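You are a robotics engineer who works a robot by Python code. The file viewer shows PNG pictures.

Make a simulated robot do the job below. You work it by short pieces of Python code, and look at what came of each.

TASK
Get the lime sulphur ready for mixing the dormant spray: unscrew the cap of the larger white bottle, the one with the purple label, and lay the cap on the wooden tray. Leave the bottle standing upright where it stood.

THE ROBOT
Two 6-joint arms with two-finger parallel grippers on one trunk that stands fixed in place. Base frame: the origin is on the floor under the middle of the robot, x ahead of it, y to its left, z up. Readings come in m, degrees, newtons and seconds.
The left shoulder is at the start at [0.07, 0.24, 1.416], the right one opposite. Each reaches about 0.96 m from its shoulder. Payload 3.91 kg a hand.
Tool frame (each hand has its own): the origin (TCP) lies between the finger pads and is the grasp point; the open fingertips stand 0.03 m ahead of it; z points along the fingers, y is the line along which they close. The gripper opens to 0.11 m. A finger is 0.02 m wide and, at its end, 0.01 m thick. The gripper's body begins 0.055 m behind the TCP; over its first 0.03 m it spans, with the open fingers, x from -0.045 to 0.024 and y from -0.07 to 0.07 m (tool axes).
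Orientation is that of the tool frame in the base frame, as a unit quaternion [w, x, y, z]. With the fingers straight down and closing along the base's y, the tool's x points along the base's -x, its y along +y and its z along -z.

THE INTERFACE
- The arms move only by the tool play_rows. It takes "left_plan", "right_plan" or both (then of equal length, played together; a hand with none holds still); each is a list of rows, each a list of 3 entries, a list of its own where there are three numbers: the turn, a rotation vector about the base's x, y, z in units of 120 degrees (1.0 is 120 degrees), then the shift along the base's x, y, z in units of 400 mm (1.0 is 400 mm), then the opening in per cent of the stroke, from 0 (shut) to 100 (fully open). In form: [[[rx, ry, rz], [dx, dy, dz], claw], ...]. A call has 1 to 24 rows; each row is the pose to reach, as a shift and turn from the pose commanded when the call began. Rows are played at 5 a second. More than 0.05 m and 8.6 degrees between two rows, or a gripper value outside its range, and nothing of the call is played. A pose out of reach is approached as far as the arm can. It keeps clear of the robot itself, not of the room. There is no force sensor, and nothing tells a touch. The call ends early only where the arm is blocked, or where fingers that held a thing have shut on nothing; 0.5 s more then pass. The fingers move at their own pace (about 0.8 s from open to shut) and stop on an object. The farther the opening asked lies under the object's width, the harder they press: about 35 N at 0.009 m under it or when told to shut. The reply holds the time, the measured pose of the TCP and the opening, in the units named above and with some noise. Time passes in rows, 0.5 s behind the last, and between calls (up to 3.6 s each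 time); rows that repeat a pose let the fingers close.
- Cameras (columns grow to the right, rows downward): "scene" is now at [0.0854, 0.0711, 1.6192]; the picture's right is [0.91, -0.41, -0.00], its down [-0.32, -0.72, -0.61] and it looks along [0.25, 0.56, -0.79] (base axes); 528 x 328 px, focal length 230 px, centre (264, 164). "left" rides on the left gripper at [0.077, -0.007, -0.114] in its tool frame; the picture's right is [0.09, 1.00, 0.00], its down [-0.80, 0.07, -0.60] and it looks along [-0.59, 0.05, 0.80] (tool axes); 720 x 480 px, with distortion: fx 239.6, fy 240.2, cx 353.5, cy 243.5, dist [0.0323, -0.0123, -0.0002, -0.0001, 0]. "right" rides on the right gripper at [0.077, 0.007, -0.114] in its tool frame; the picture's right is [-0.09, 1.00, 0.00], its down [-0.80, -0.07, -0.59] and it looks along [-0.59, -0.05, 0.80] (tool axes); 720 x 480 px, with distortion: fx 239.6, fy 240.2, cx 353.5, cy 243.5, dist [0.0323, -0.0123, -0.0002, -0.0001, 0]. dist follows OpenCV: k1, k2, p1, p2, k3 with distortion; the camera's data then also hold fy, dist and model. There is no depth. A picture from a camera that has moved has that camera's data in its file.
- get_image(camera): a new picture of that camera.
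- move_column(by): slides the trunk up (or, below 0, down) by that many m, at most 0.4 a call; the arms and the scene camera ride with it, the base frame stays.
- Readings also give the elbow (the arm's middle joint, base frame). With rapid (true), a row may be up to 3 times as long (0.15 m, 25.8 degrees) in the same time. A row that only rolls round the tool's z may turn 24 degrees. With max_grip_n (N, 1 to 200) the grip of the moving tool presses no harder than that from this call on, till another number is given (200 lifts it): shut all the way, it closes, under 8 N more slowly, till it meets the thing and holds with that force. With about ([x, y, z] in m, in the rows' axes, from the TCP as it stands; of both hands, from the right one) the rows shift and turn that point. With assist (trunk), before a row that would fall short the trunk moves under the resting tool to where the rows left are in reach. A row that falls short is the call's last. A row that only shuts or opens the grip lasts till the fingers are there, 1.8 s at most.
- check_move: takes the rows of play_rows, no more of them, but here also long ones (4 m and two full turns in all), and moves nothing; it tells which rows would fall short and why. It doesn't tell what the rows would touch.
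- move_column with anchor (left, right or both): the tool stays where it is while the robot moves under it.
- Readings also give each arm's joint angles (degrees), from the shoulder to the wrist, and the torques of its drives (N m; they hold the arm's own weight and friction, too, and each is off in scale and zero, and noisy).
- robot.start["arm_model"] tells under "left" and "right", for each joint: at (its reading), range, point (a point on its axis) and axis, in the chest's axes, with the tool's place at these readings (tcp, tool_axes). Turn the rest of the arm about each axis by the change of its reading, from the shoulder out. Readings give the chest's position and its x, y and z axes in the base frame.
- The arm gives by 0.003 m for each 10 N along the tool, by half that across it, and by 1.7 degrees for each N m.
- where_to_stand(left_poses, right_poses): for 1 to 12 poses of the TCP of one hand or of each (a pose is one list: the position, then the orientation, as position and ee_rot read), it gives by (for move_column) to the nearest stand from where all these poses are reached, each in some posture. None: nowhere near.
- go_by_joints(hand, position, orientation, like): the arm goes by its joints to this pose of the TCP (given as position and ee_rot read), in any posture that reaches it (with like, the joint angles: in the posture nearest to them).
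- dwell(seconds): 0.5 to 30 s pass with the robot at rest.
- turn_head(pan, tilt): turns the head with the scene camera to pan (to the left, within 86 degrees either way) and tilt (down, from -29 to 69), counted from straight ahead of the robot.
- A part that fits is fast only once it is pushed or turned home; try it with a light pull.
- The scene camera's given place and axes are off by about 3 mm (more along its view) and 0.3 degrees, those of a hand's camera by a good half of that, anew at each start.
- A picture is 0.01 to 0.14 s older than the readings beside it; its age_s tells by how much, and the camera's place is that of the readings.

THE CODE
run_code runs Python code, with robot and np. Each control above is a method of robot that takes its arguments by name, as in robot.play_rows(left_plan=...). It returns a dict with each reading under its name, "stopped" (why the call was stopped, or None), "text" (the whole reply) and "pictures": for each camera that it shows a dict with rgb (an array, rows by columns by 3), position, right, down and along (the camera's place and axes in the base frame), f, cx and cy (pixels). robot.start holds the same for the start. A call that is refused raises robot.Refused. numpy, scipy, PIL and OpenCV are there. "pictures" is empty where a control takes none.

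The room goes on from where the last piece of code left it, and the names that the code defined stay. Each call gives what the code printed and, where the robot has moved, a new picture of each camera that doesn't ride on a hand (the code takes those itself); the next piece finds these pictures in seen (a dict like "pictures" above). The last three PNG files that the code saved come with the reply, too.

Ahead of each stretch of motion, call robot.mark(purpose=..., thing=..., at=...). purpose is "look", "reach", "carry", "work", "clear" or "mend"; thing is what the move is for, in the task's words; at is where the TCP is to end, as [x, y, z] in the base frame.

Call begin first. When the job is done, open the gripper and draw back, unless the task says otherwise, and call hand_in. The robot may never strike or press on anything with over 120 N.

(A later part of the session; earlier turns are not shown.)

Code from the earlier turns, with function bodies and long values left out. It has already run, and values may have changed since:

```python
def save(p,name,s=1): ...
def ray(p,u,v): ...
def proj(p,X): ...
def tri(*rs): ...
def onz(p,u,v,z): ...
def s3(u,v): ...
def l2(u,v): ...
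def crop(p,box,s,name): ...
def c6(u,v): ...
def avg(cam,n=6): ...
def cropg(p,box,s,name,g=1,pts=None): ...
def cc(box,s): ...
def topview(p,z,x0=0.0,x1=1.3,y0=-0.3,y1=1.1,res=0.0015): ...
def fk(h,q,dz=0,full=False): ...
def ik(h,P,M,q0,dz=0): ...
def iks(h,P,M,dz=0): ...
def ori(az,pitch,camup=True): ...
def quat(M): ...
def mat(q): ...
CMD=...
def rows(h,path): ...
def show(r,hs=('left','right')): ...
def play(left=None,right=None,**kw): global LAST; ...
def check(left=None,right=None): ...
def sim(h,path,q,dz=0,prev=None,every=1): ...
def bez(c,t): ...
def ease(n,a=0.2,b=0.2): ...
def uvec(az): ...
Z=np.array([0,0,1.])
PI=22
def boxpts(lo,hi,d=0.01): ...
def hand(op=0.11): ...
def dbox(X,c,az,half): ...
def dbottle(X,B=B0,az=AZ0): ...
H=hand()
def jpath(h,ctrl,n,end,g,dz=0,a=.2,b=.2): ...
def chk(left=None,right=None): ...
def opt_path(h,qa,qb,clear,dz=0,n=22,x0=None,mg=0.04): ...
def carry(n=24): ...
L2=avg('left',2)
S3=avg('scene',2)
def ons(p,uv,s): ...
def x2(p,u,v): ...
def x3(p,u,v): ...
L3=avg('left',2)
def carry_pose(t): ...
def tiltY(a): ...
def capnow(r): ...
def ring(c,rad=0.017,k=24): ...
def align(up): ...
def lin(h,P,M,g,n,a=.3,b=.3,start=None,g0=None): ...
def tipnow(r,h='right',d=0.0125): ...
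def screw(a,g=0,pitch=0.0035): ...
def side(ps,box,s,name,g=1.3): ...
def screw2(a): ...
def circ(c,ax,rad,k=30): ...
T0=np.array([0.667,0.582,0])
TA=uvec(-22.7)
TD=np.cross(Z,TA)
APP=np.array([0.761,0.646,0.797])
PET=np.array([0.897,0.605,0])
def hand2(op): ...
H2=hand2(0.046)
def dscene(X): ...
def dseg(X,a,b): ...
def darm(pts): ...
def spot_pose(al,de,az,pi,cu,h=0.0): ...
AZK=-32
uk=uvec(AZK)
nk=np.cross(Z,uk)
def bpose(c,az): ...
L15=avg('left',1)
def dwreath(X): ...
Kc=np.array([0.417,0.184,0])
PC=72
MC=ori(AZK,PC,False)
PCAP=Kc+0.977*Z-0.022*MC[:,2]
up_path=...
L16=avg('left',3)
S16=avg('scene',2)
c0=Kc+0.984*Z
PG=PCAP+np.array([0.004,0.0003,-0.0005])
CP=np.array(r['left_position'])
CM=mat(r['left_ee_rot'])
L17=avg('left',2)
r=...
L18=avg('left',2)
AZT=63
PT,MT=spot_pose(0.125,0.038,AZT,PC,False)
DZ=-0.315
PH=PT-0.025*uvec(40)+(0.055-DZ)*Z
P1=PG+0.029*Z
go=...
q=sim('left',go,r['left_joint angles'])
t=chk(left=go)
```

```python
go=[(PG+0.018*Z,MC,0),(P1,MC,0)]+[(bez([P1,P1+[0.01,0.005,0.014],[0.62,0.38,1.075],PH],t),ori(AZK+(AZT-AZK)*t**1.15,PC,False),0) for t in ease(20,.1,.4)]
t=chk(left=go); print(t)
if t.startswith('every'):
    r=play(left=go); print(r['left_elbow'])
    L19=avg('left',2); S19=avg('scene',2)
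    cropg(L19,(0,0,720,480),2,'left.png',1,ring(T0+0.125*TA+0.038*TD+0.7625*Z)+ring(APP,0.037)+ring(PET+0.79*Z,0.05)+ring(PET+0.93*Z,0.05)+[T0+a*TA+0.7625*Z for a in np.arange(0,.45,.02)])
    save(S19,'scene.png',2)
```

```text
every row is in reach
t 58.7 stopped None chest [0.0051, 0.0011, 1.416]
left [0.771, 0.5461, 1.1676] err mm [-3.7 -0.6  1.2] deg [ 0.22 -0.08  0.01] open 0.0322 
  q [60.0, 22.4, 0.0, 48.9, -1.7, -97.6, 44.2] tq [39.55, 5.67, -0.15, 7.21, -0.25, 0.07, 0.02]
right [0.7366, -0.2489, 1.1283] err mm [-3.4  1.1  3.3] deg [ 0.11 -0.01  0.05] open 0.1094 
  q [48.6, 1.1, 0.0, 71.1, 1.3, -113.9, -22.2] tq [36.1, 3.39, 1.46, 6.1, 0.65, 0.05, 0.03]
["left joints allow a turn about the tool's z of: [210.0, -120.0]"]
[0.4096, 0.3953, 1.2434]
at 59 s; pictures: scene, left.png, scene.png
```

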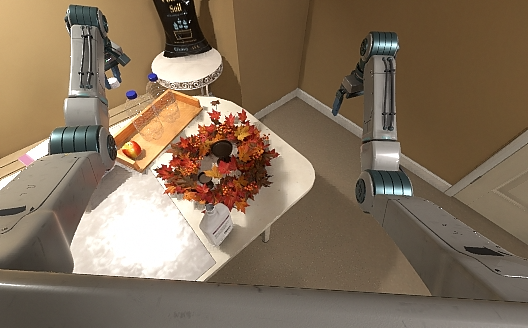

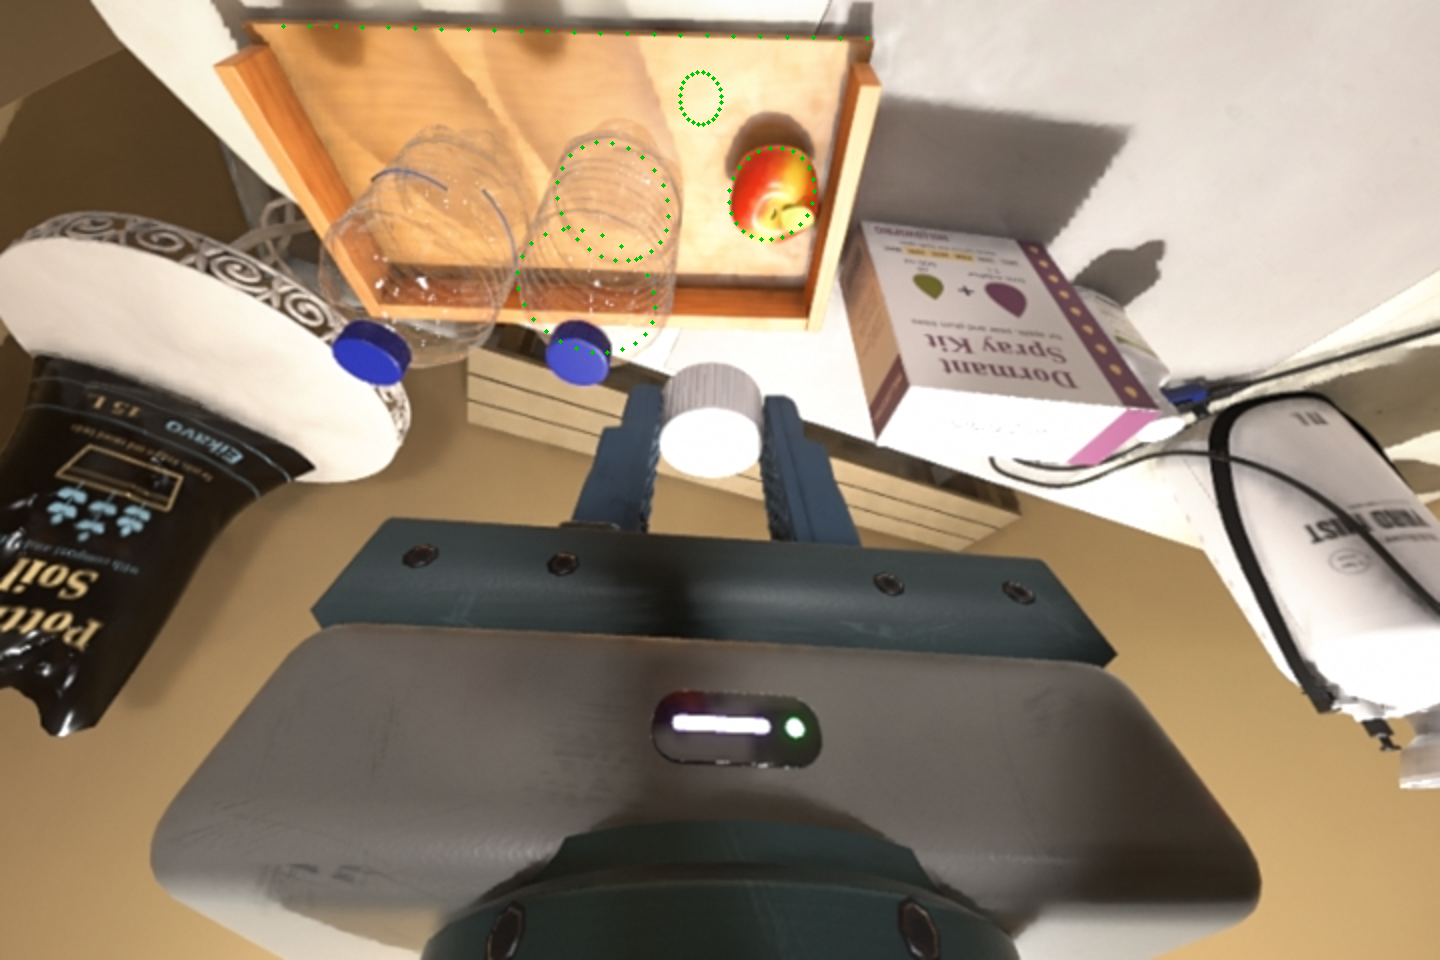

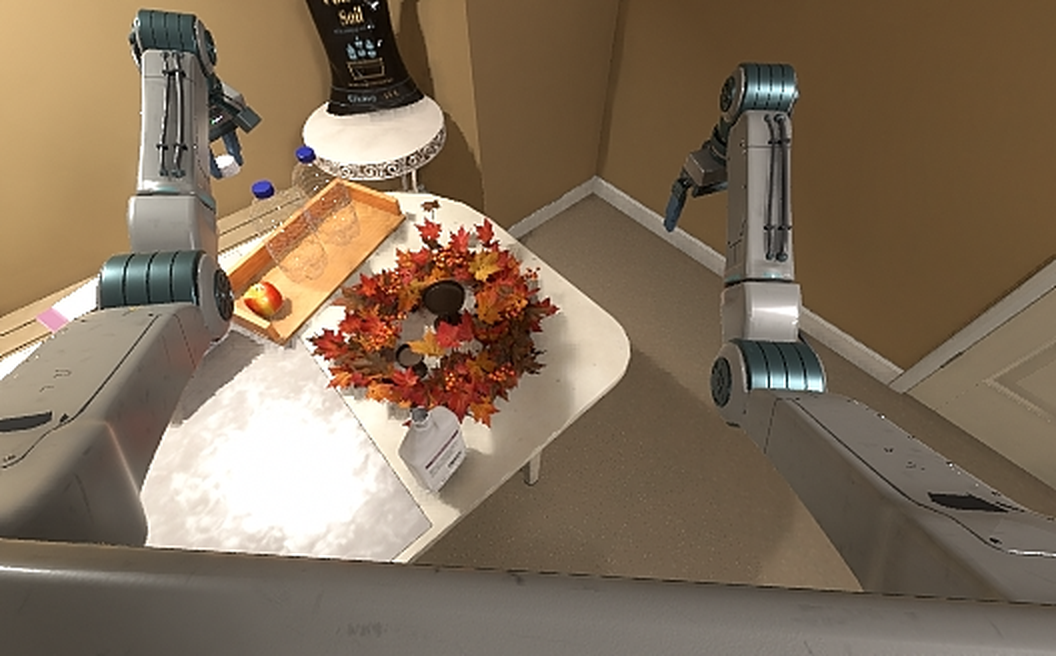

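```python
X,e=tri(x2(L19,577,361),x2(L2,568,452),x2(L3,483,473),x3(S3,394,279)); print(X,e)
PET=np.array([X[0],X[1],0])
def dscene2(X):
    d=dscene(X); d['pet']-=0.005; return {k:round(float(v),3) for k,v in d.items()}
pm,mm=np.array(r['left_position']),mat(r['left_ee_rot'])
for dz in (-0.15,-0.25,-0.315): print(dz,dscene2(H2@mm.T+pm+dz*Z))
for az in (50,56,63):
    for al in (0.115,0.125,0.135):
        p,m=spot_pose(al,0.037,az,PC,False); print(az,al,dscene2(H2@m.T+p),ik('left',p,m,[70,22,0,28,0,-80,40],DZ))
Xr=hand2(.11)@mat(r['right_ee_rot']).T+np.array(r['right_position'])+DZ*Z; print(Xr.min(0),Xr.max(0))
```

```text
[0.8888 0.576  1.0122] [0.0219, 0.0251, 0.0649, 0.0197]
-0.15 {'app': 0.17, 'pet': 0.03, 'wall': 0.18, 'wr': 0.173}
-0.25 {'app': 0.081, 'pet': 0.021, 'wall': 0.092, 'wr': 0.075}
-0.315 {'app': 0.038, 'pet': 0.021, 'wall': 0.059, 'wr': 0.025}
50 0.115 {'app': 0.007, 'pet': 0.013, 'wall': 0.03, 'wr': 0.02} (array([ 60.6,  23.5,   0. ,  37.5,   2.1, -84.6,  30.9]), 0.0)
50 0.125 {'app': 0.011, 'pet': 0.008, 'wall': 0.036, 'wr': 0.018} (array([ 62.9,  22.6,   0. ,  33.5,   0.9, -82.6,  31. ]), 0.0)
50 0.135 {'app': 0.017, 'pet': 0.0, 'wall': 0.044, 'wr': 0.016} (array([ 65.5,  21.9,   0. ,  28.6,  -0.3, -80.2,  31.2]), 0.0)
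56 0.115 {'app': 0.01, 'pet': 0.005, 'wall': 0.032, 'wr': 0.022} (array([ 61.8,  22.9,   0. ,  35.6,  -0.1, -84.7,  37. ]), 0.0)
56 0.125 {'app': 0.014, 'pet': 0.002, 'wall': 0.039, 'wr': 0.02} (array([ 64.2,  22.1,   0. ,  31.2,  -1.4, -82.5,  37.2]), 0.0)
56 0.135 {'app': 0.019, 'pet': -0.002, 'wall': 0.047, 'wr': 0.019} (array([ 67.1,  21.3,   0. ,  25.7,  -2.7, -79.8,  37.4]), 0.0)
63 0.115 {'app': 0.015, 'pet': -0.003, 'wall': 0.037, 'wr': 0.022} (array([ 63.4,  22.2,   0. ,  32.7,  -2.7, -84.7,  44. ]), 0.0)
63 0.125 {'app': 0.018, 'pet': -0.005, 'wall': 0.044, 'wr': 0.021} (array([ 66.1,  21.4,   0. ,  27.6,  -4. , -82.2,  44.3]), 0.0)
63 0.135 {'app': 0.023, 'pet': -0.005, 'wall': 0.052, 'wr': 0.02} (array([ 69.7,  20.6,   0. ,  20.9,  -5.5, -78.8,  44.8]), 0.0)
[ 0.6198 -0.3241  0.7804] [ 0.7813 -0.1745  1.0467]
at 59 s; pictures: none, as the robot has not moved
```

```python
print(tri(x2(L19,577,361),x3(S3,394,279),s3(1160,299)))
X,e=tri(x2(L19,577,361),x3(S3,394,279),s3(1160,299),ray(L15,704,323)); print(X,e)
print(tri(x2(L19,369,361),x3(S3,458,226),x2(L3,483,473)))
X,e=tri(x2(L19,577,361),x3(S3,394,279),s3(1160,299),ray(L15,704,323),x2(L2,568,452)); print(X,e)
PET=np.array([X[0],X[1],0])
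for uv in [(682,210),(674,300),(519,270),(550,185)]:
    o,d=x2(L19,*uv); print('radius',np.cross(d[:2]/np.linalg.norm(d[:2]),(PET-o)[:2]))
for az in (50,56,63):
    for al in (0.115,0.125,0.135):
        p,m=spot_pose(al,0.037,az,PC,False); print(az,al,dscene2(H2@m.T+p))
cropg(L19,(230,0,450,220),5,'a.png',1,ring(PET+0.79*Z,0.054)+ring(PET+0.92*Z,0.054)+ring(X,0.019))
```

```text
(array([0.8758, 0.5904, 1.0276]), [0.001, 0.0043, 0.0044])
[0.8855 0.5985 1.0178] [0.0038, 0.0052, 0.0035, 0.0016]
(array([1.0107, 0.5507, 1.0178]), [0.005, 0.0056, 0.0012])
[0.8863 0.5999 1.0168] [0.0042, 0.0059, 0.003, 0.0005, 0.003]
radius -0.05539811808449693
radius -0.05714574968348518
radius 0.04921854678881442
radius 0.0533956085411849
50 0.115 {'app': 0.007, 'pet': 0.02, 'wall': 0.03, 'wr': 0.02}
50 0.125 {'app': 0.011, 'pet': 0.013, 'wall': 0.036, 'wr': 0.018}
50 0.135 {'app': 0.017, 'pet': 0.007, 'wall': 0.044, 'wr': 0.016}
56 0.115 {'app': 0.01, 'pet': 0.019, 'wall': 0.032, 'wr': 0.022}
56 0.125 {'app': 0.014, 'pet': 0.012, 'wall': 0.039, 'wr': 0.02}
56 0.135 {'app': 0.019, 'pet': 0.006, 'wall': 0.047, 'wr': 0.019}
63 0.115 {'app': 0.015, 'pet': 0.014, 'wall': 0.037, 'wr': 0.022}
63 0.125 {'app': 0.018, 'pet': 0.011, 'wall': 0.044, 'wr': 0.021}
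63 0.135 {'app': 0.023, 'pet': 0.005, 'wall': 0.052, 'wr': 0.02}
at 59 s; pictures: a.png
```

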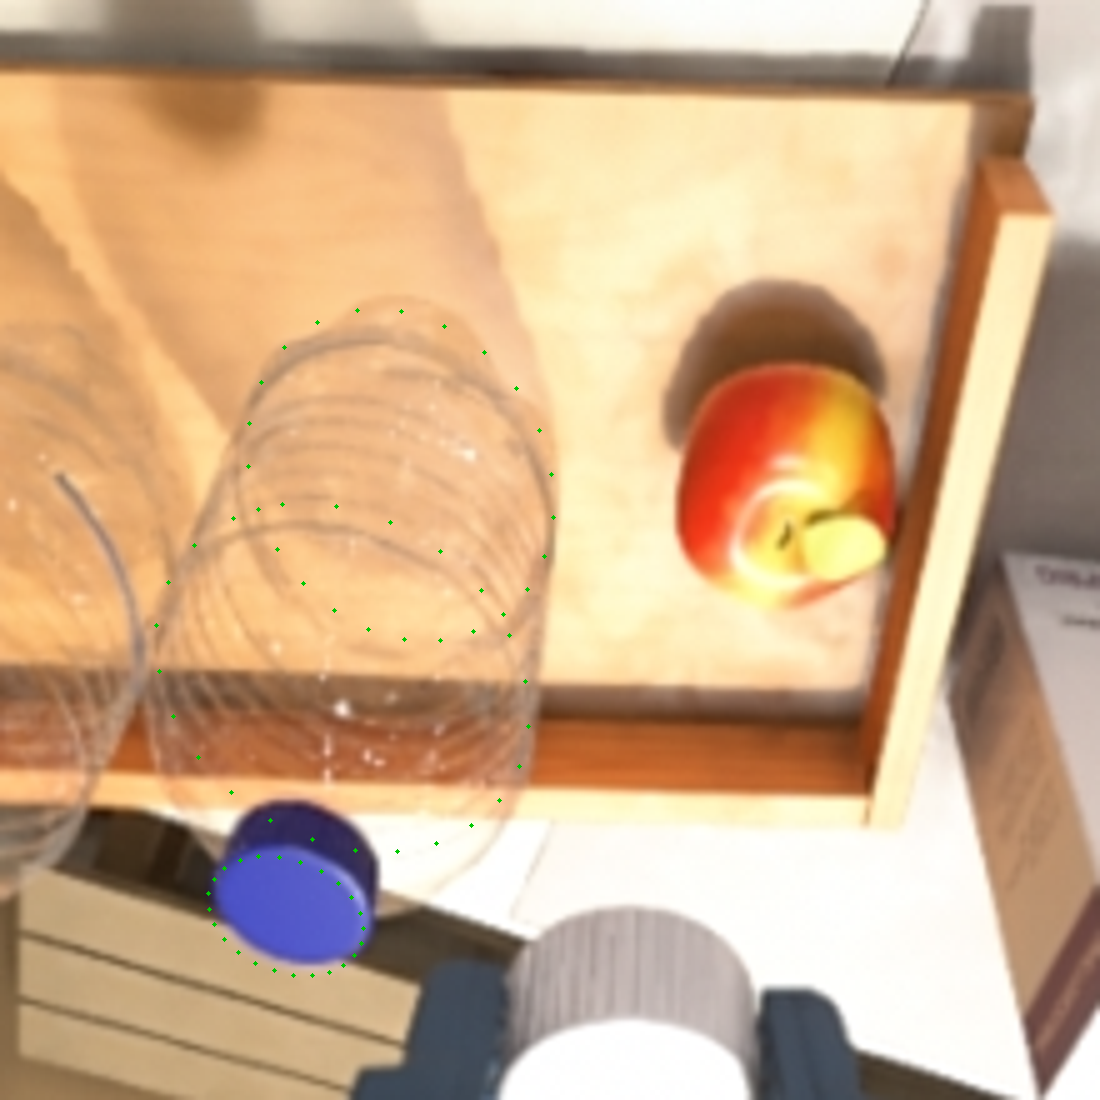

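```python
DZ=-0.30
r=robot.move_column(by=DZ)
for h in CMD: CMD[h][0]=CMD[h][0]+DZ*Z
show(r); print(r['left_elbow'])
SP=T0+0.114*TA+0.036*TD+0.7625*Z
L20=avg('left',2); S20=avg('scene',2)
cropg(L20,(0,0,720,480),2,'left.png',1,ring(SP)+ring(APP,0.037)+ring(PET+0.79*Z,0.054)+[T0+a*TA+0.7625*Z for a in np.arange(0,.45,.02)])
save(S20,'scene.png',3)
```

```text
t 63.0 stopped None chest [0.0047, 0.001, 1.115]
left [0.7696, 0.5461, 0.8679] err mm [-5.1 -0.6  1.5] deg [ 0.22 -0.08  0.01] open 0.0322 
  q [60.1, 22.4, 0.0, 48.8, -1.7, -97.5, 44.2] tq [38.78, 5.8, -0.28, 7.06, -0.25, 0.11, 0.07]
right [0.7373, -0.2498, 0.8297] err mm [-2.7  0.2  4.7] deg [ 0.11 -0.01  0.05] open 0.1094 
  q [48.8, 1.2, 0.0, 70.8, 1.3, -113.8, -22.2] tq [35.54, 4.25, 0.92, 6.0, 0.75, -0.03, -0.15]
[0.4071, 0.3994, 0.9436]
at 63 s; pictures: scene, left.png, scene.png
```

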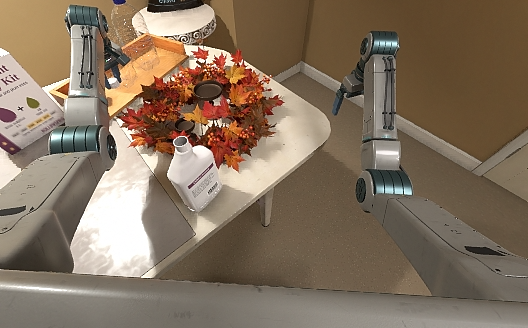

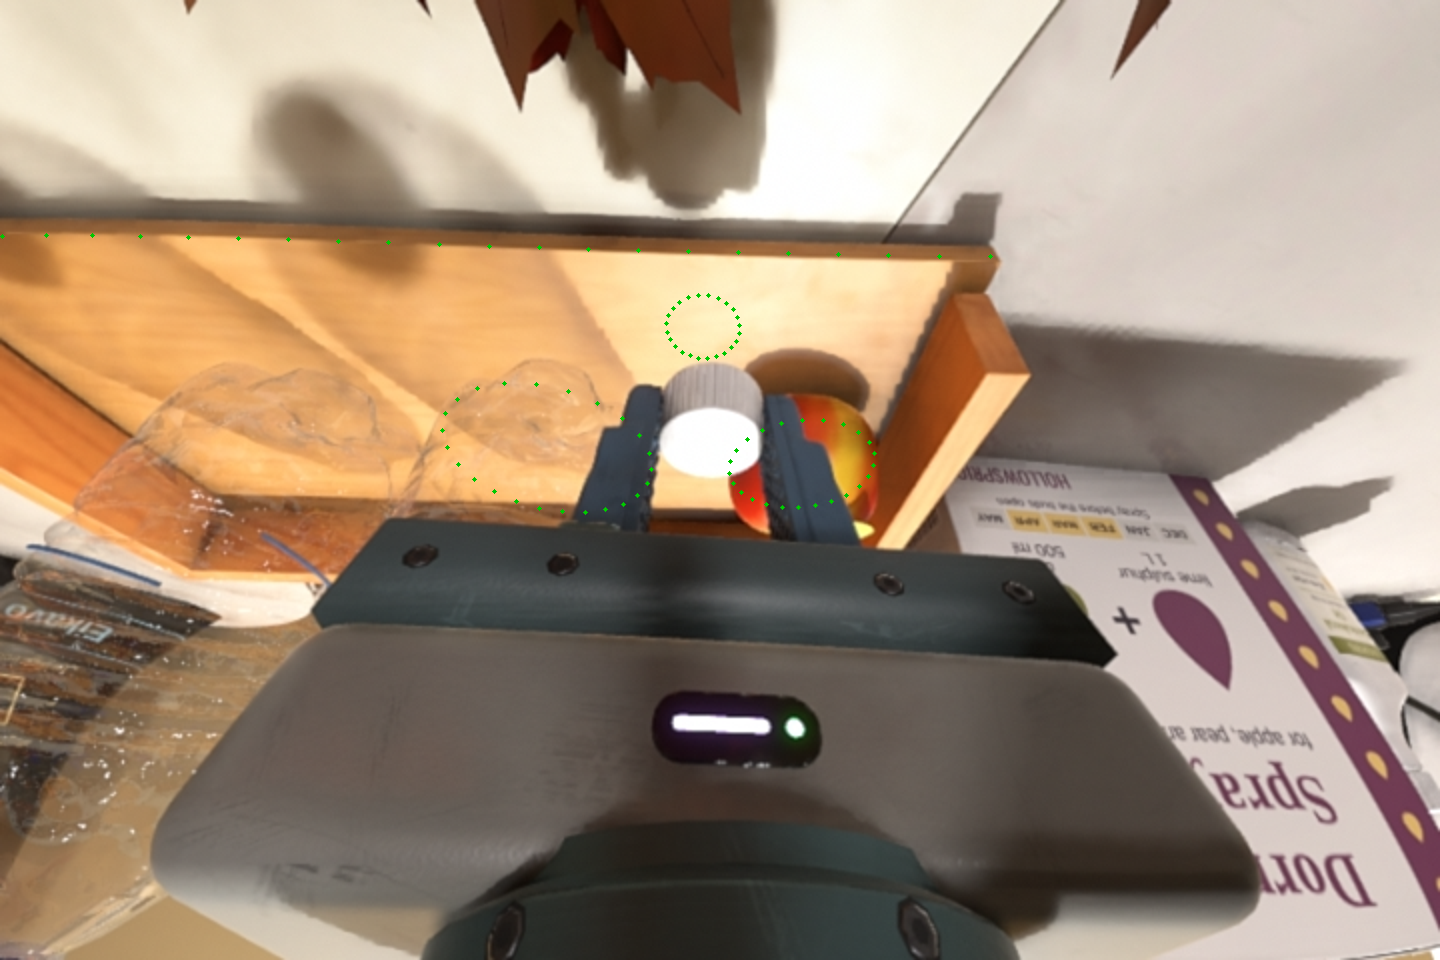

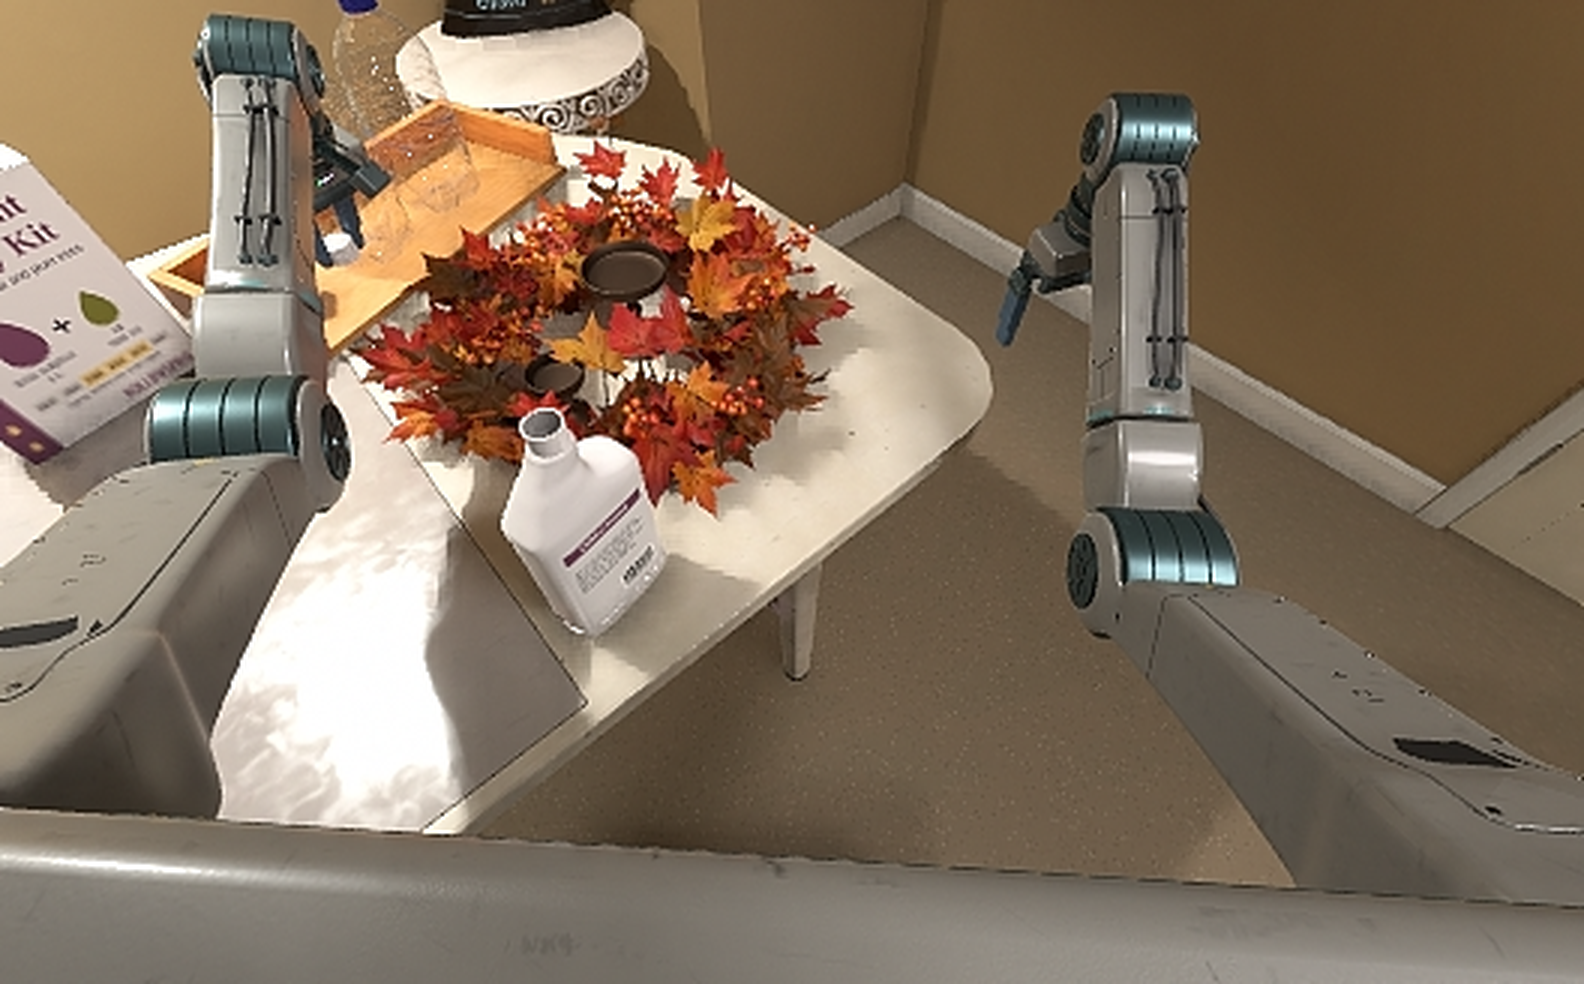

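```python
botT=CM.T@(Kc+0.963*Z-CP); print(botT)
MT=ori(62,PC,False); PT=SP-MT@botT+np.array([0.0045,0.0006,-0.0015])
pa=lin('left',PT,MT,0,7,.25,.6); t=chk(left=pa); print(t,PT)
if t.startswith('every'):
    robot.mark(purpose="carry",thing="cap, onto the wooden tray",at=PT.tolist())
    r=play(left=pa)
    bot=np.array(r['left_position'])+mat(r['left_ee_rot'])@botT; print(bot,(bot-T0)@TA,(bot-T0)@TD)
    L21=avg('left',2)
    cropg(L21,(220,80,500,290),5,'left.png',1,ring(bot)+[T0+a*TA+0.7625*Z for a in np.arange(0,.45,.01)])
```

```text
[ 0.0036 -0.0016  0.0356]
every row is in reach [0.7856 0.5658 0.796 ]
t 64.7 stopped None chest [0.0038, -0.0002, 1.1159]
left [0.7804, 0.5649, 0.7996] err mm [-5.2 -0.9  3.6] deg [ 0.1  -0.34  0.13] open 0.0322 
  q [60.5, 22.5, 0.0, 36.4, -1.4, -85.2, 43.5] tq [34.8, 5.26, -0.43, 6.49, -0.28, -0.14, 0.11]
right [0.7358, -0.2487, 0.8283] err mm [-4.2  1.3  3.3] deg [ 0.11 -0.01  0.05] open 0.1094 
  q [48.7, 1.1, 0.0, 70.8, 1.3, -113.7, -22.2] tq [35.92, 3.6, 0.63, 5.74, 0.71, 0.0, -0.06]
["left joints allow a turn about the tool's z of: [210.0, -120.0]"]
[0.7856 0.571  0.7646] 0.11363045745251994 0.035569464688666605
at 65 s; pictures: scene, left.png
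```

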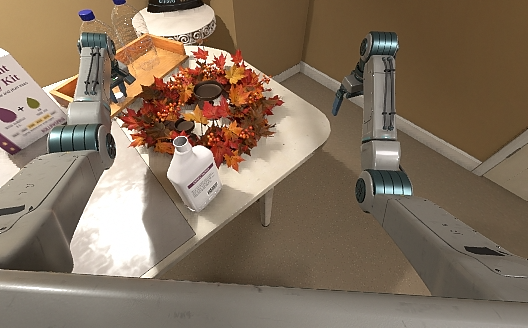

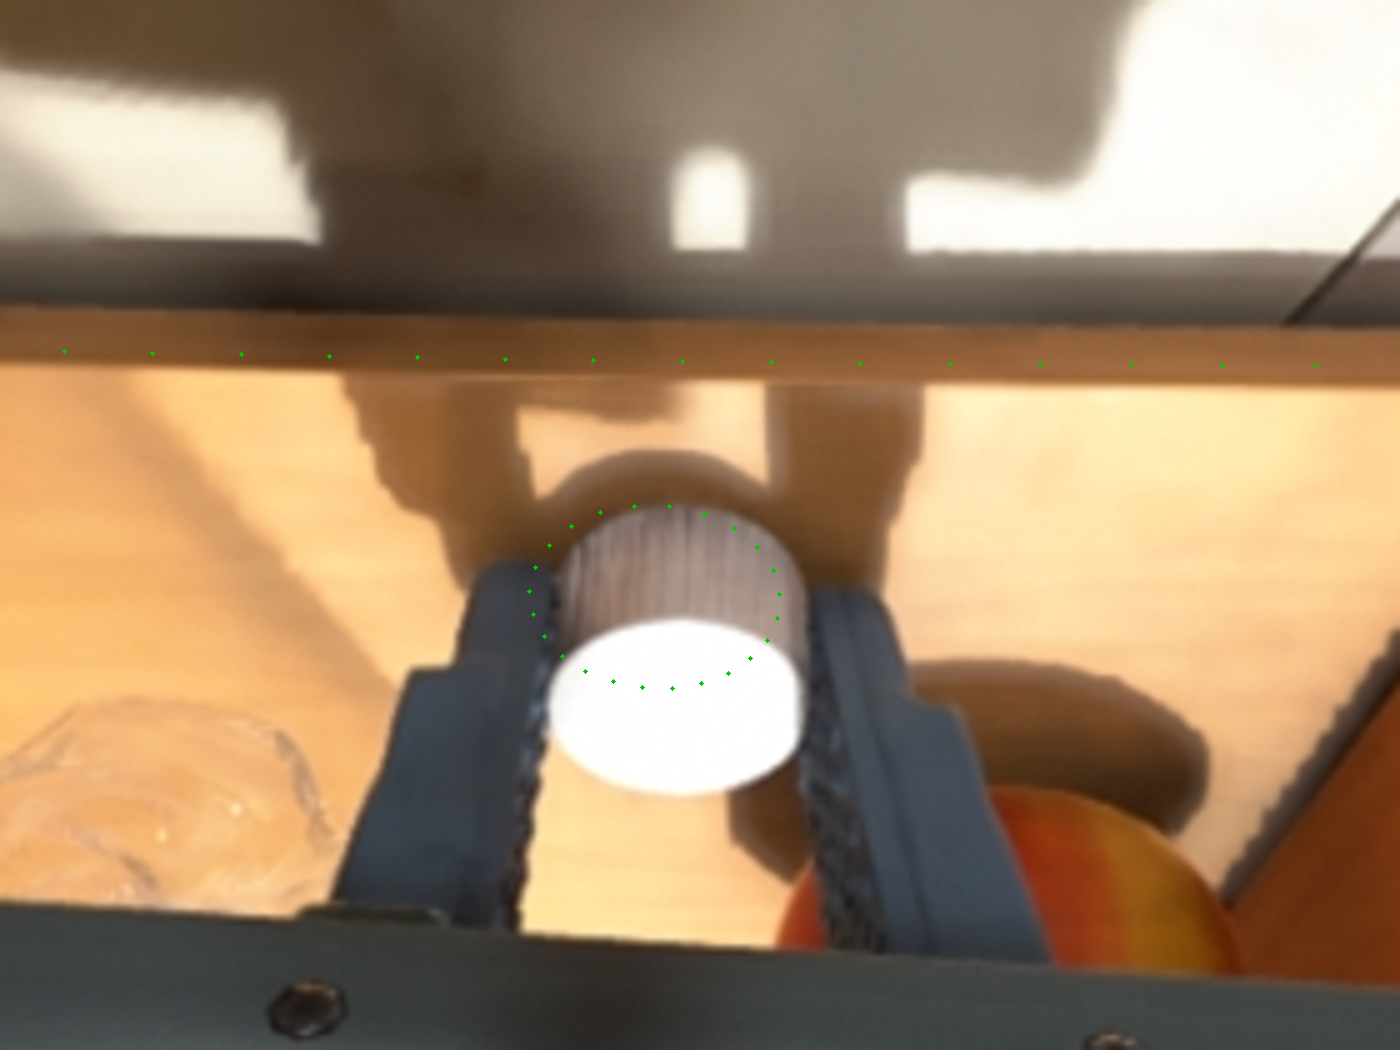

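```python
PB=PT-0.02*uvec(50)+0.06*Z
robot.mark(purpose="clear",thing="cap on the wooden tray",at=(PB+0.3*Z).tolist())
r=play(left=[(PT,MT,43)]+[(bez([PT,PT+0.03*Z,PB],t),MT,43) for t in ease(5,.4,.3)])
L22=avg('left',1); save(L22,'left.png',2)
r=robot.move_column(by=-DZ)
for h in CMD: CMD[h][0]=CMD[h][0]-DZ*Z
show(r)
S23=avg('scene',3); L23=avg('left',1); save(L23,'b.png',1)
cropg(S23,(170,180,260,270),9,'a.png',1.5,ring(Kc+0.978*Z,.014)+[Kc+a*uk+b*nk+0.75*Z for a in np.linspace(-.052,.052,9) for b in(-.026,.026)])
```

```text
t 66.8 stopped None chest [0.0046, 0.0012, 1.1159]
left [0.7685, 0.5504, 0.8562] err mm [-4.2 -0.1  0.2] deg [0.11 0.33 0.12] open 0.0475 
  q [59.4, 22.8, 0.0, 48.2, -1.0, -96.3, 43.2] tq [39.43, 6.45, -0.38, 7.92, -0.25, -0.06, 0.02]
right [0.7353, -0.2488, 0.8275] err mm [-4.7  1.2  2.5] deg [ 0.11 -0.01  0.05] open 0.1094 
  q [48.7, 1.1, 0.0, 70.7, 1.3, -113.7, -22.2] tq [36.06, 3.65, 0.58, 6.11, 0.68, -0.02, 0.09]
["left joints allow a turn about the tool's z of: [210.0, -130.0]"]
t 71.4 stopped None chest [0.0058, 0.0016, 1.4156]
left [0.7704, 0.5511, 1.1556] err mm [-2.3  0.6 -0.4] deg [0.04 0.42 0.23] open 0.0475 
  q [59.5, 22.8, 0.0, 48.3, -1.0, -96.6, 43.2] tq [39.57, 5.72, -0.3, 7.84, -0.3, -0.11, -0.01]
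right [0.7375, -0.2487, 1.1273] err mm [-2.5  1.3  2.3] deg [0.09 0.1  0.05] open 0.1094 
  q [48.7, 1.1, 0.0, 71.1, 1.3, -113.9, -22.2] tq [35.04, 4.04, 0.94, 6.65, 0.79, -0.24, -0.02]
at 71 s; pictures: scene, left.png, b.png, a.png
```

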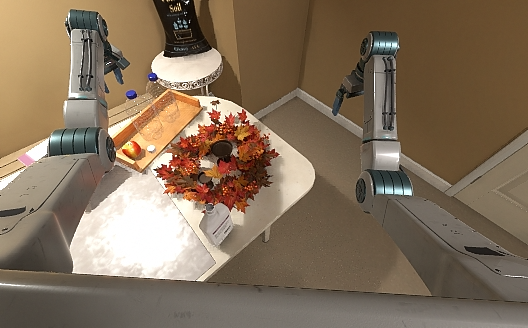

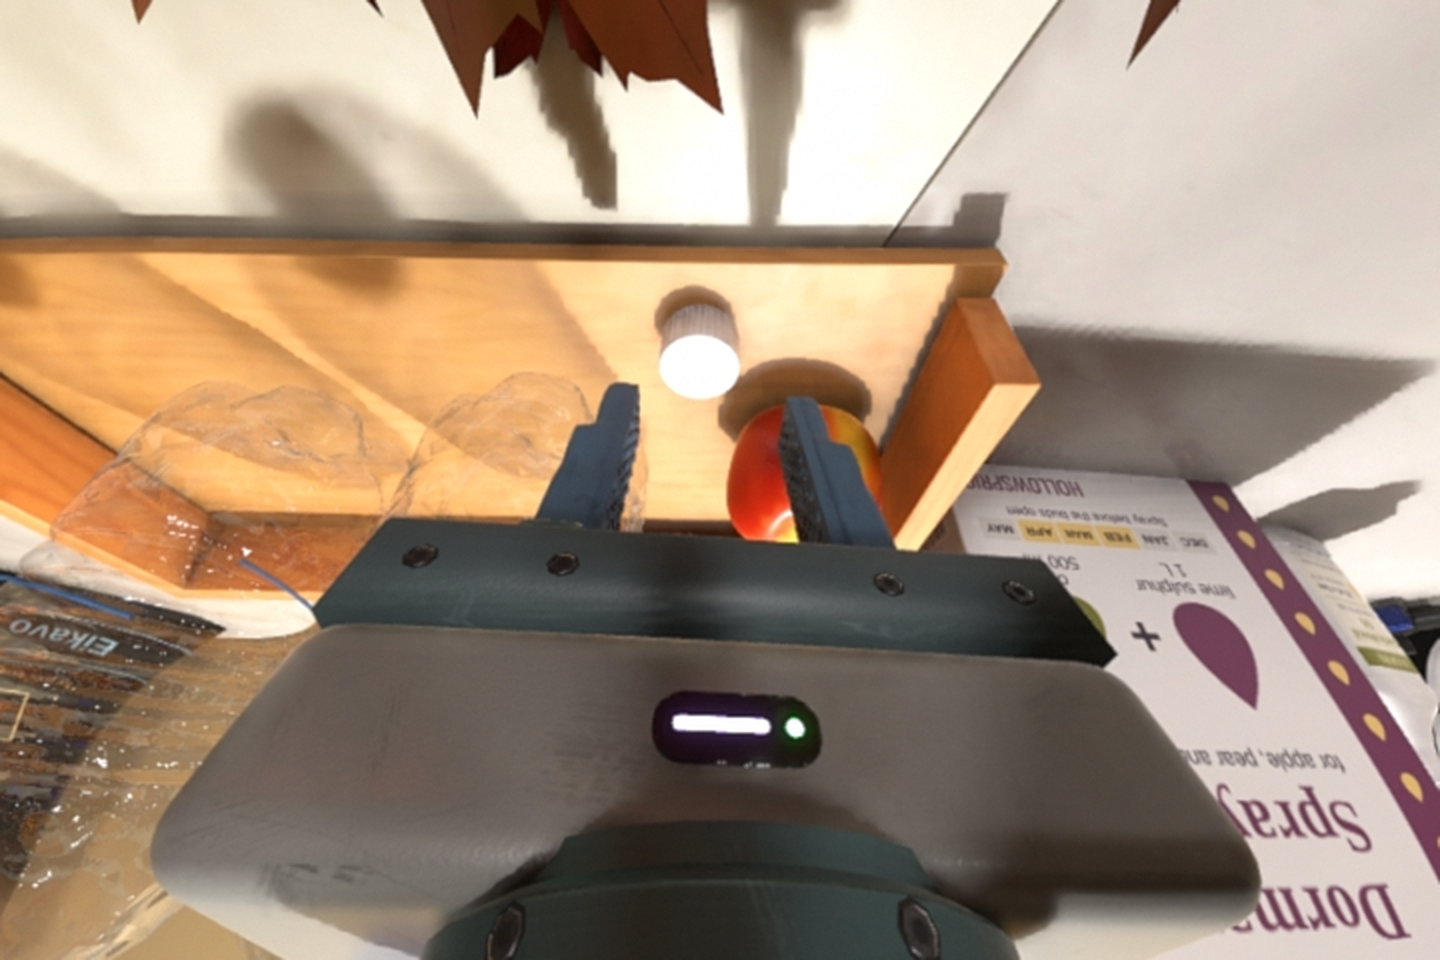

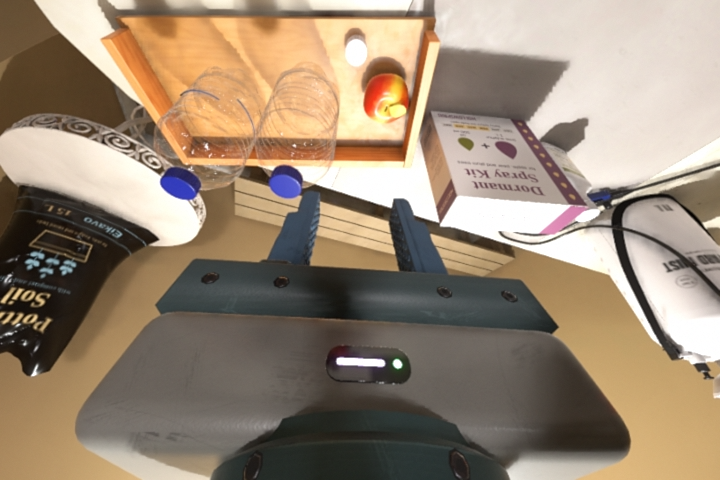

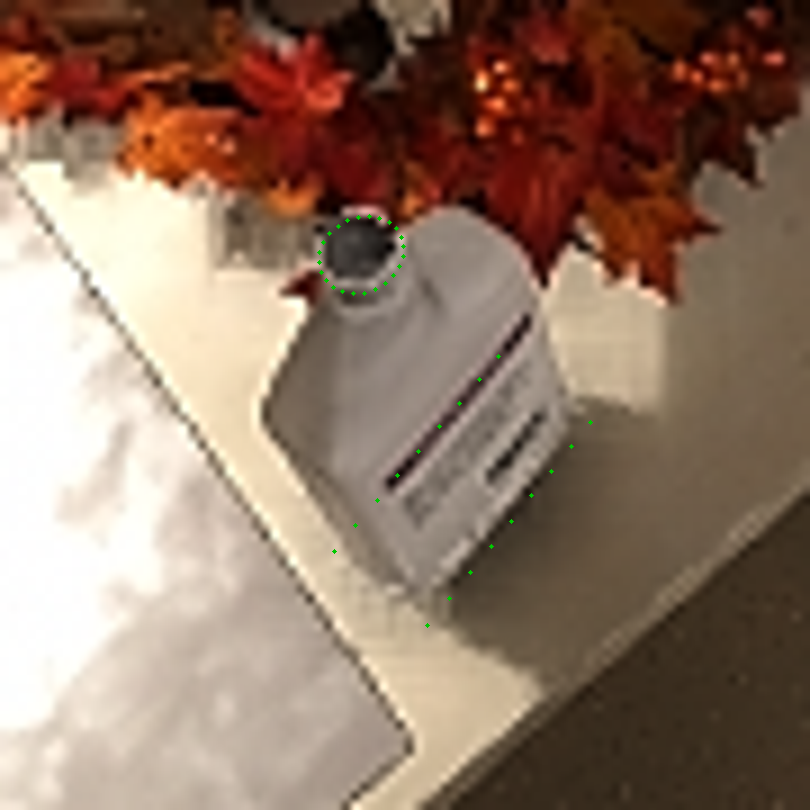

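```python
Kc=np.array([0.4175,0.1855,0]); PREK=Kc-0.105*uk+0.89*Z+[0.004,0,0]
Pn=CMD['left'][0]
pa=[(bez([Pn,[0.58,0.47,1.10],[0.31,0.33,0.97],PREK],t),ori(62+(AZK-62)*t,PC+(PI-PC)*t,False),43+57*min(1,t*1.5)) for t in ease(21,.25,.2)]
q=sim('left',pa,r['left_joint angles'],every=2); cl=[float(round(dbottle(H@m.T+p,Kc,AZK),3)) for p,m,g in pa]; print(cl,min(dwreath(H@m.T+p) for p,m,g in pa)); t=chk(left=pa); print(t)
GK2=Kc-0.021*uk+0.862*Z+[0.004,0,0]
if t.startswith('every') and min(cl)>0.022:
    robot.mark(purpose="reach",thing="open larger white bottle",at=GK2.tolist())
    r=play(left=pa)
    L24=avg('left',2); cropg(L24,(0,0,720,480),2,'left.png',1,[Kc-0.046*uk+b*nk+z*Z for b in(-.0242,.0242) for z in np.linspace(.767,.893,8)])
```

```text
0 [0.769 0.549 1.155] [ 59.8  22.5   0.   46.8  -1.3 -94.9  42.8] 0.0 step 0.004 0.6 elb [0.41 0.4  1.24] wr [0.74 0.5  1.34]
2 [0.742 0.537 1.147] [ 51.6  23.5   0.   60.5   1.2 -98.4  40.6] 0.0 step 0.020 3.1 elb [0.38 0.4  1.2 ] wr [0.71 0.48 1.32]
4 [0.684 0.512 1.127] [  37.6   25.9    0.    81.5    6.  -100.6   37.8] 0.0 step 0.037 5.6 elb [0.31 0.42 1.14] wr [0.63 0.45 1.3 ]
6 [0.608 0.475 1.097] [ 20.2  29.9   0.  102.4  11.7 -96.6  36.8] 0.0 step 0.046 6.5 elb [0.21 0.44 1.09] wr [0.53 0.42 1.26]
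8 [0.533 0.435 1.064] [  2.6  33.9   0.  117.5  13.9 -85.5  37.2] 0.0 step 0.045 6.5 elb [0.11 0.47 1.08] wr [0.43 0.39 1.21]
10 [0.464 0.394 1.028] [-14.9  35.3   0.  126.3  10.6 -68.7  35.8] 0.0 step 0.043 6.5 elb [0.   0.48 1.09] wr [0.34 0.36 1.16]
12 [0.406 0.353 0.991] [-29.3  32.2   0.  128.5   5.9 -48.7  29.1] 0.0 step 0.039 6.5 elb [-0.08  0.46  1.1 ] wr [0.26 0.35 1.11]
14 [0.362 0.312 0.954] [-38.   26.6   0.  125.2  11.2 -28.9  11.6] 0.0 step 0.034 6.5 elb [-0.14  0.42  1.11] wr [0.21 0.34 1.06]
16 [0.336 0.274 0.92 ] [-40.3  21.5   0.  118.2  50.1 -17.4 -37.2] 0.0 step 0.027 6.5 elb [-0.16  0.39  1.11] wr [0.18 0.33 1.01]
18 [0.331 0.249 0.897] [-38.5  18.7   0.  112.   85.4 -21.5 -77.9] 0.0 step 0.014 3.9 elb [-0.16  0.37  1.1 ] wr [0.18 0.33 0.97]
20 [0.332 0.241 0.89 ] [-37.4  17.9   0.  109.7  92.1 -24.4 -86.2] 0.0 step 0.003 0.8 elb [-0.15  0.37  1.09] wr [0.18 0.33 0.96]
[0.422, 0.41, 0.391, 0.363, 0.325, 0.28, 0.237, 0.198, 0.168, 0.152, 0.121, 0.099, 0.067, 0.037, 0.018, 0.016, 0.017, 0.02, 0.026, 0.029, 0.03] 0.13405615376366029
every row is in reach
at 71 s; pictures: scene
```

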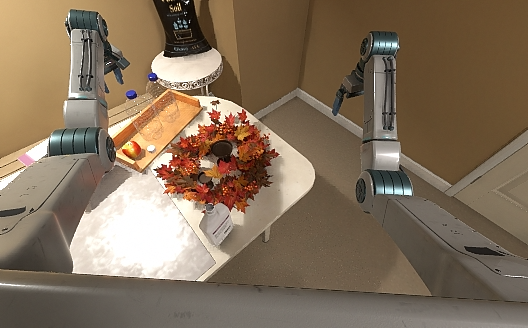

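```python
pa=[(bez([Pn,[0.58,0.47,1.10],[0.265,0.31,0.96],PREK],t),ori(62+(AZK-62)*(1-(1-t)**1.45),PC+(PI-PC)*t**1.3,False),43+57*min(1,t*1.5)) for t in ease(22,.27,.2)]
q=sim('left',pa,r['left_joint angles'],every=2); cl=[float(round(dbottle(H@m.T+p,Kc,AZK),3)) for p,m,g in pa]; print(cl); t=chk(left=pa); print(t)
if t.startswith('every') and min(cl)>0.025:
    robot.mark(purpose="reach",thing="open larger white bottle",at=GK2.tolist())
    r=play(left=pa)
    L24=avg('left',2); cropg(L24,(0,0,720,480),2,'left.png',1,[Kc-0.046*uk+b*nk+z*Z for b in(-.0242,.0242) for z in np.linspace(.767,.893,8)])
```

```text
code43:2: RuntimeWarning: invalid value encountered in scalar power
  pa=[(bez([Pn,[0.58,0.47,1.10],[0.265,0.31,0.96],PREK],t),ori(62+(AZK-62)*(1-(1-t)**1.45),PC+(PI-PC)*t**1.3,False),43+57*min(1,t*1.5)) for t in ease(22,.27,.2)]
0 [0.77  0.549 1.155] [ 60.   22.5   0.   46.4  -1.1 -94.9  42.6] 0.0 step 0.003 0.7 elb [0.41 0.4  1.24] wr [0.74 0.5  1.34]
2 [0.746 0.539 1.148] [ 53.2  23.7   0.   57.9   2.3 -98.4  39.1] 0.0 step 0.017 3.4 elb [0.38 0.4  1.21] wr [0.71 0.49 1.33]
4 [0.696 0.517 1.131] [  41.    26.4    0.    76.6    9.  -101.5   34. ] 0.0 step 0.033 6.0 elb [0.33 0.42 1.15] wr [0.65 0.47 1.31]
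6 [0.62  0.481 1.104] [ 24.3  31.4   0.   97.7  18.6 -99.1  30.7] 0.0 step 0.046 7.7 elb [0.23 0.45 1.1 ] wr [0.55 0.44 1.27]
8 [0.542 0.441 1.071] [  6.2  37.8   0.  114.2  25.5 -88.2  30.1] 0.0 step 0.047 7.3 elb [0.12 0.49 1.1 ] wr [0.45 0.41 1.23]
10 [0.468 0.4   1.035] [-12.4  42.8   0.  124.8  25.4 -70.6  29.2] 0.0 step 0.045 6.9 elb [0.02 0.52 1.12] wr [0.35 0.39 1.19]
12 [0.405 0.358 0.999] [-28.3  42.    0.  128.9  20.2 -51.5  23.5] 0.0 step 0.041 6.4 elb [-0.06  0.51  1.14] wr [0.27 0.37 1.14]
14 [0.357 0.319 0.964] [-38.   35.3   0.  127.1  22.  -34.    6.8] 0.0 step 0.034 5.9 elb [-0.12  0.48  1.14] wr [0.22 0.36 1.08]
16 [0.328 0.283 0.93 ] [-41.3  27.3   0.  121.4  45.2 -22.4 -28.7] 0.0 step 0.026 5.3 elb [-0.16  0.43  1.13] wr [0.18 0.35 1.03]
18 [0.324 0.255 0.903] [-39.7  21.1   0.  114.2  78.6 -22.  -69.7] 0.0 step 0.016 3.7 elb [-0.16  0.39  1.11] wr [0.18 0.34 0.99]
20 [0.331 0.243 0.891] [-37.7  18.3   0.  110.2  90.9 -24.1 -84.7] 0.0 step 0.007 1.4 elb [-0.15  0.37  1.1 ] wr [0.18 0.34 0.96]
numpy/linalg/_linalg.py:2431: RuntimeWarning: invalid value encountered in det
  r = _umath_linalg.det(a, signature=signature)
Traceback (most recent call last):
  File "code43", line 3, in <module>
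    q=sim('left',pa,r['left_joint angles'],every=2); cl=[float(round(dbottle(H@m.T+p,Kc,AZK),3)) for p,m,g in pa]; print(cl); t=chk(left=pa); print(t)
  File "code9", line 29, in sim
    q,e=ik(h,np.array(p),m,q,dz); pts=fk(h,q,dz,True)[2]
        ~~^^^^^^^^^^^^^^^^^^^^^^
  File "code7", line 23, in ik
    s=least_squares(f,np.clip(np.array(q0,float)[IDX],rg[:,0]+.01,rg[:,1]-.01),bounds=(rg[:,0],rg[:,1]),max_nfev=60)
  File "code7", line 22, in f
    return np.r_[(p-P)*5,R.from_matrix(m@M.T).as_rotvec()]
                         ~~~~~~~~~~~~~^^^^^^^
numpy.linalg.LinAlgError: SVD did not converge
at 71 s; pictures: none, as the robot has not moved
```

```python
pa=[(bez([Pn,[0.58,0.47,1.10],[0.265,0.31,0.96],PREK],t),ori(62+(AZK-62)*(1-(1-t)**1.45),PC+(PI-PC)*t**1.3,False),43+57*min(1,t*1.5)) for t in np.clip(ease(22,.27,.2),0,1)]
cl=[float(round(dbottle(H@m.T+p,Kc,AZK),3)) for p,m,g in pa]; print(cl); t=chk(left=pa); print(t)
if t.startswith('every') and min(cl)>0.025:
    robot.mark(purpose="reach",thing="open larger white bottle",at=GK2.tolist())
    r=play(left=pa)
    L24=avg('left',2); cropg(L24,(0,0,720,480),2,'left.png',1,[Kc-0.046*uk+b*nk+z*Z for b in(-.0242,.0242) for z in np.linspace(.767,.893,8)])
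```

```text
[0.423, 0.414, 0.399, 0.377, 0.344, 0.304, 0.263, 0.227, 0.2, 0.173, 0.139, 0.106, 0.069, 0.045, 0.036, 0.033, 0.033, 0.033, 0.033, 0.032, 0.031, 0.03]
every row is in reach
t 77.2 stopped None chest [0.003, 0.0005, 1.4141]
left [0.3289, 0.2415, 0.8914] err mm [-3.6  0.4  1.4] deg [ 0.17 -0.16 -0.08] open 0.1093 
  q [-38.3, 18.1, 0.0, 110.4, 93.2, -23.9, -87.5] tq [-6.19, 5.44, -0.39, 7.65, 0.2, -0.3, 0.08]
right [0.7361, -0.2488, 1.1274] err mm [-3.9  1.2  2.4] deg [ 0.11 -0.01  0.05] open 0.1094 
  q [48.9, 1.1, 0.0, 70.3, 1.3, -113.6, -22.2] tq [36.4, 2.71, 0.61, 5.74, 0.67, -0.14, -0.13]
["left joints allow a turn about the tool's z of: [80.0, -260.0]"]
at 77 s; pictures: scene, left.png
```

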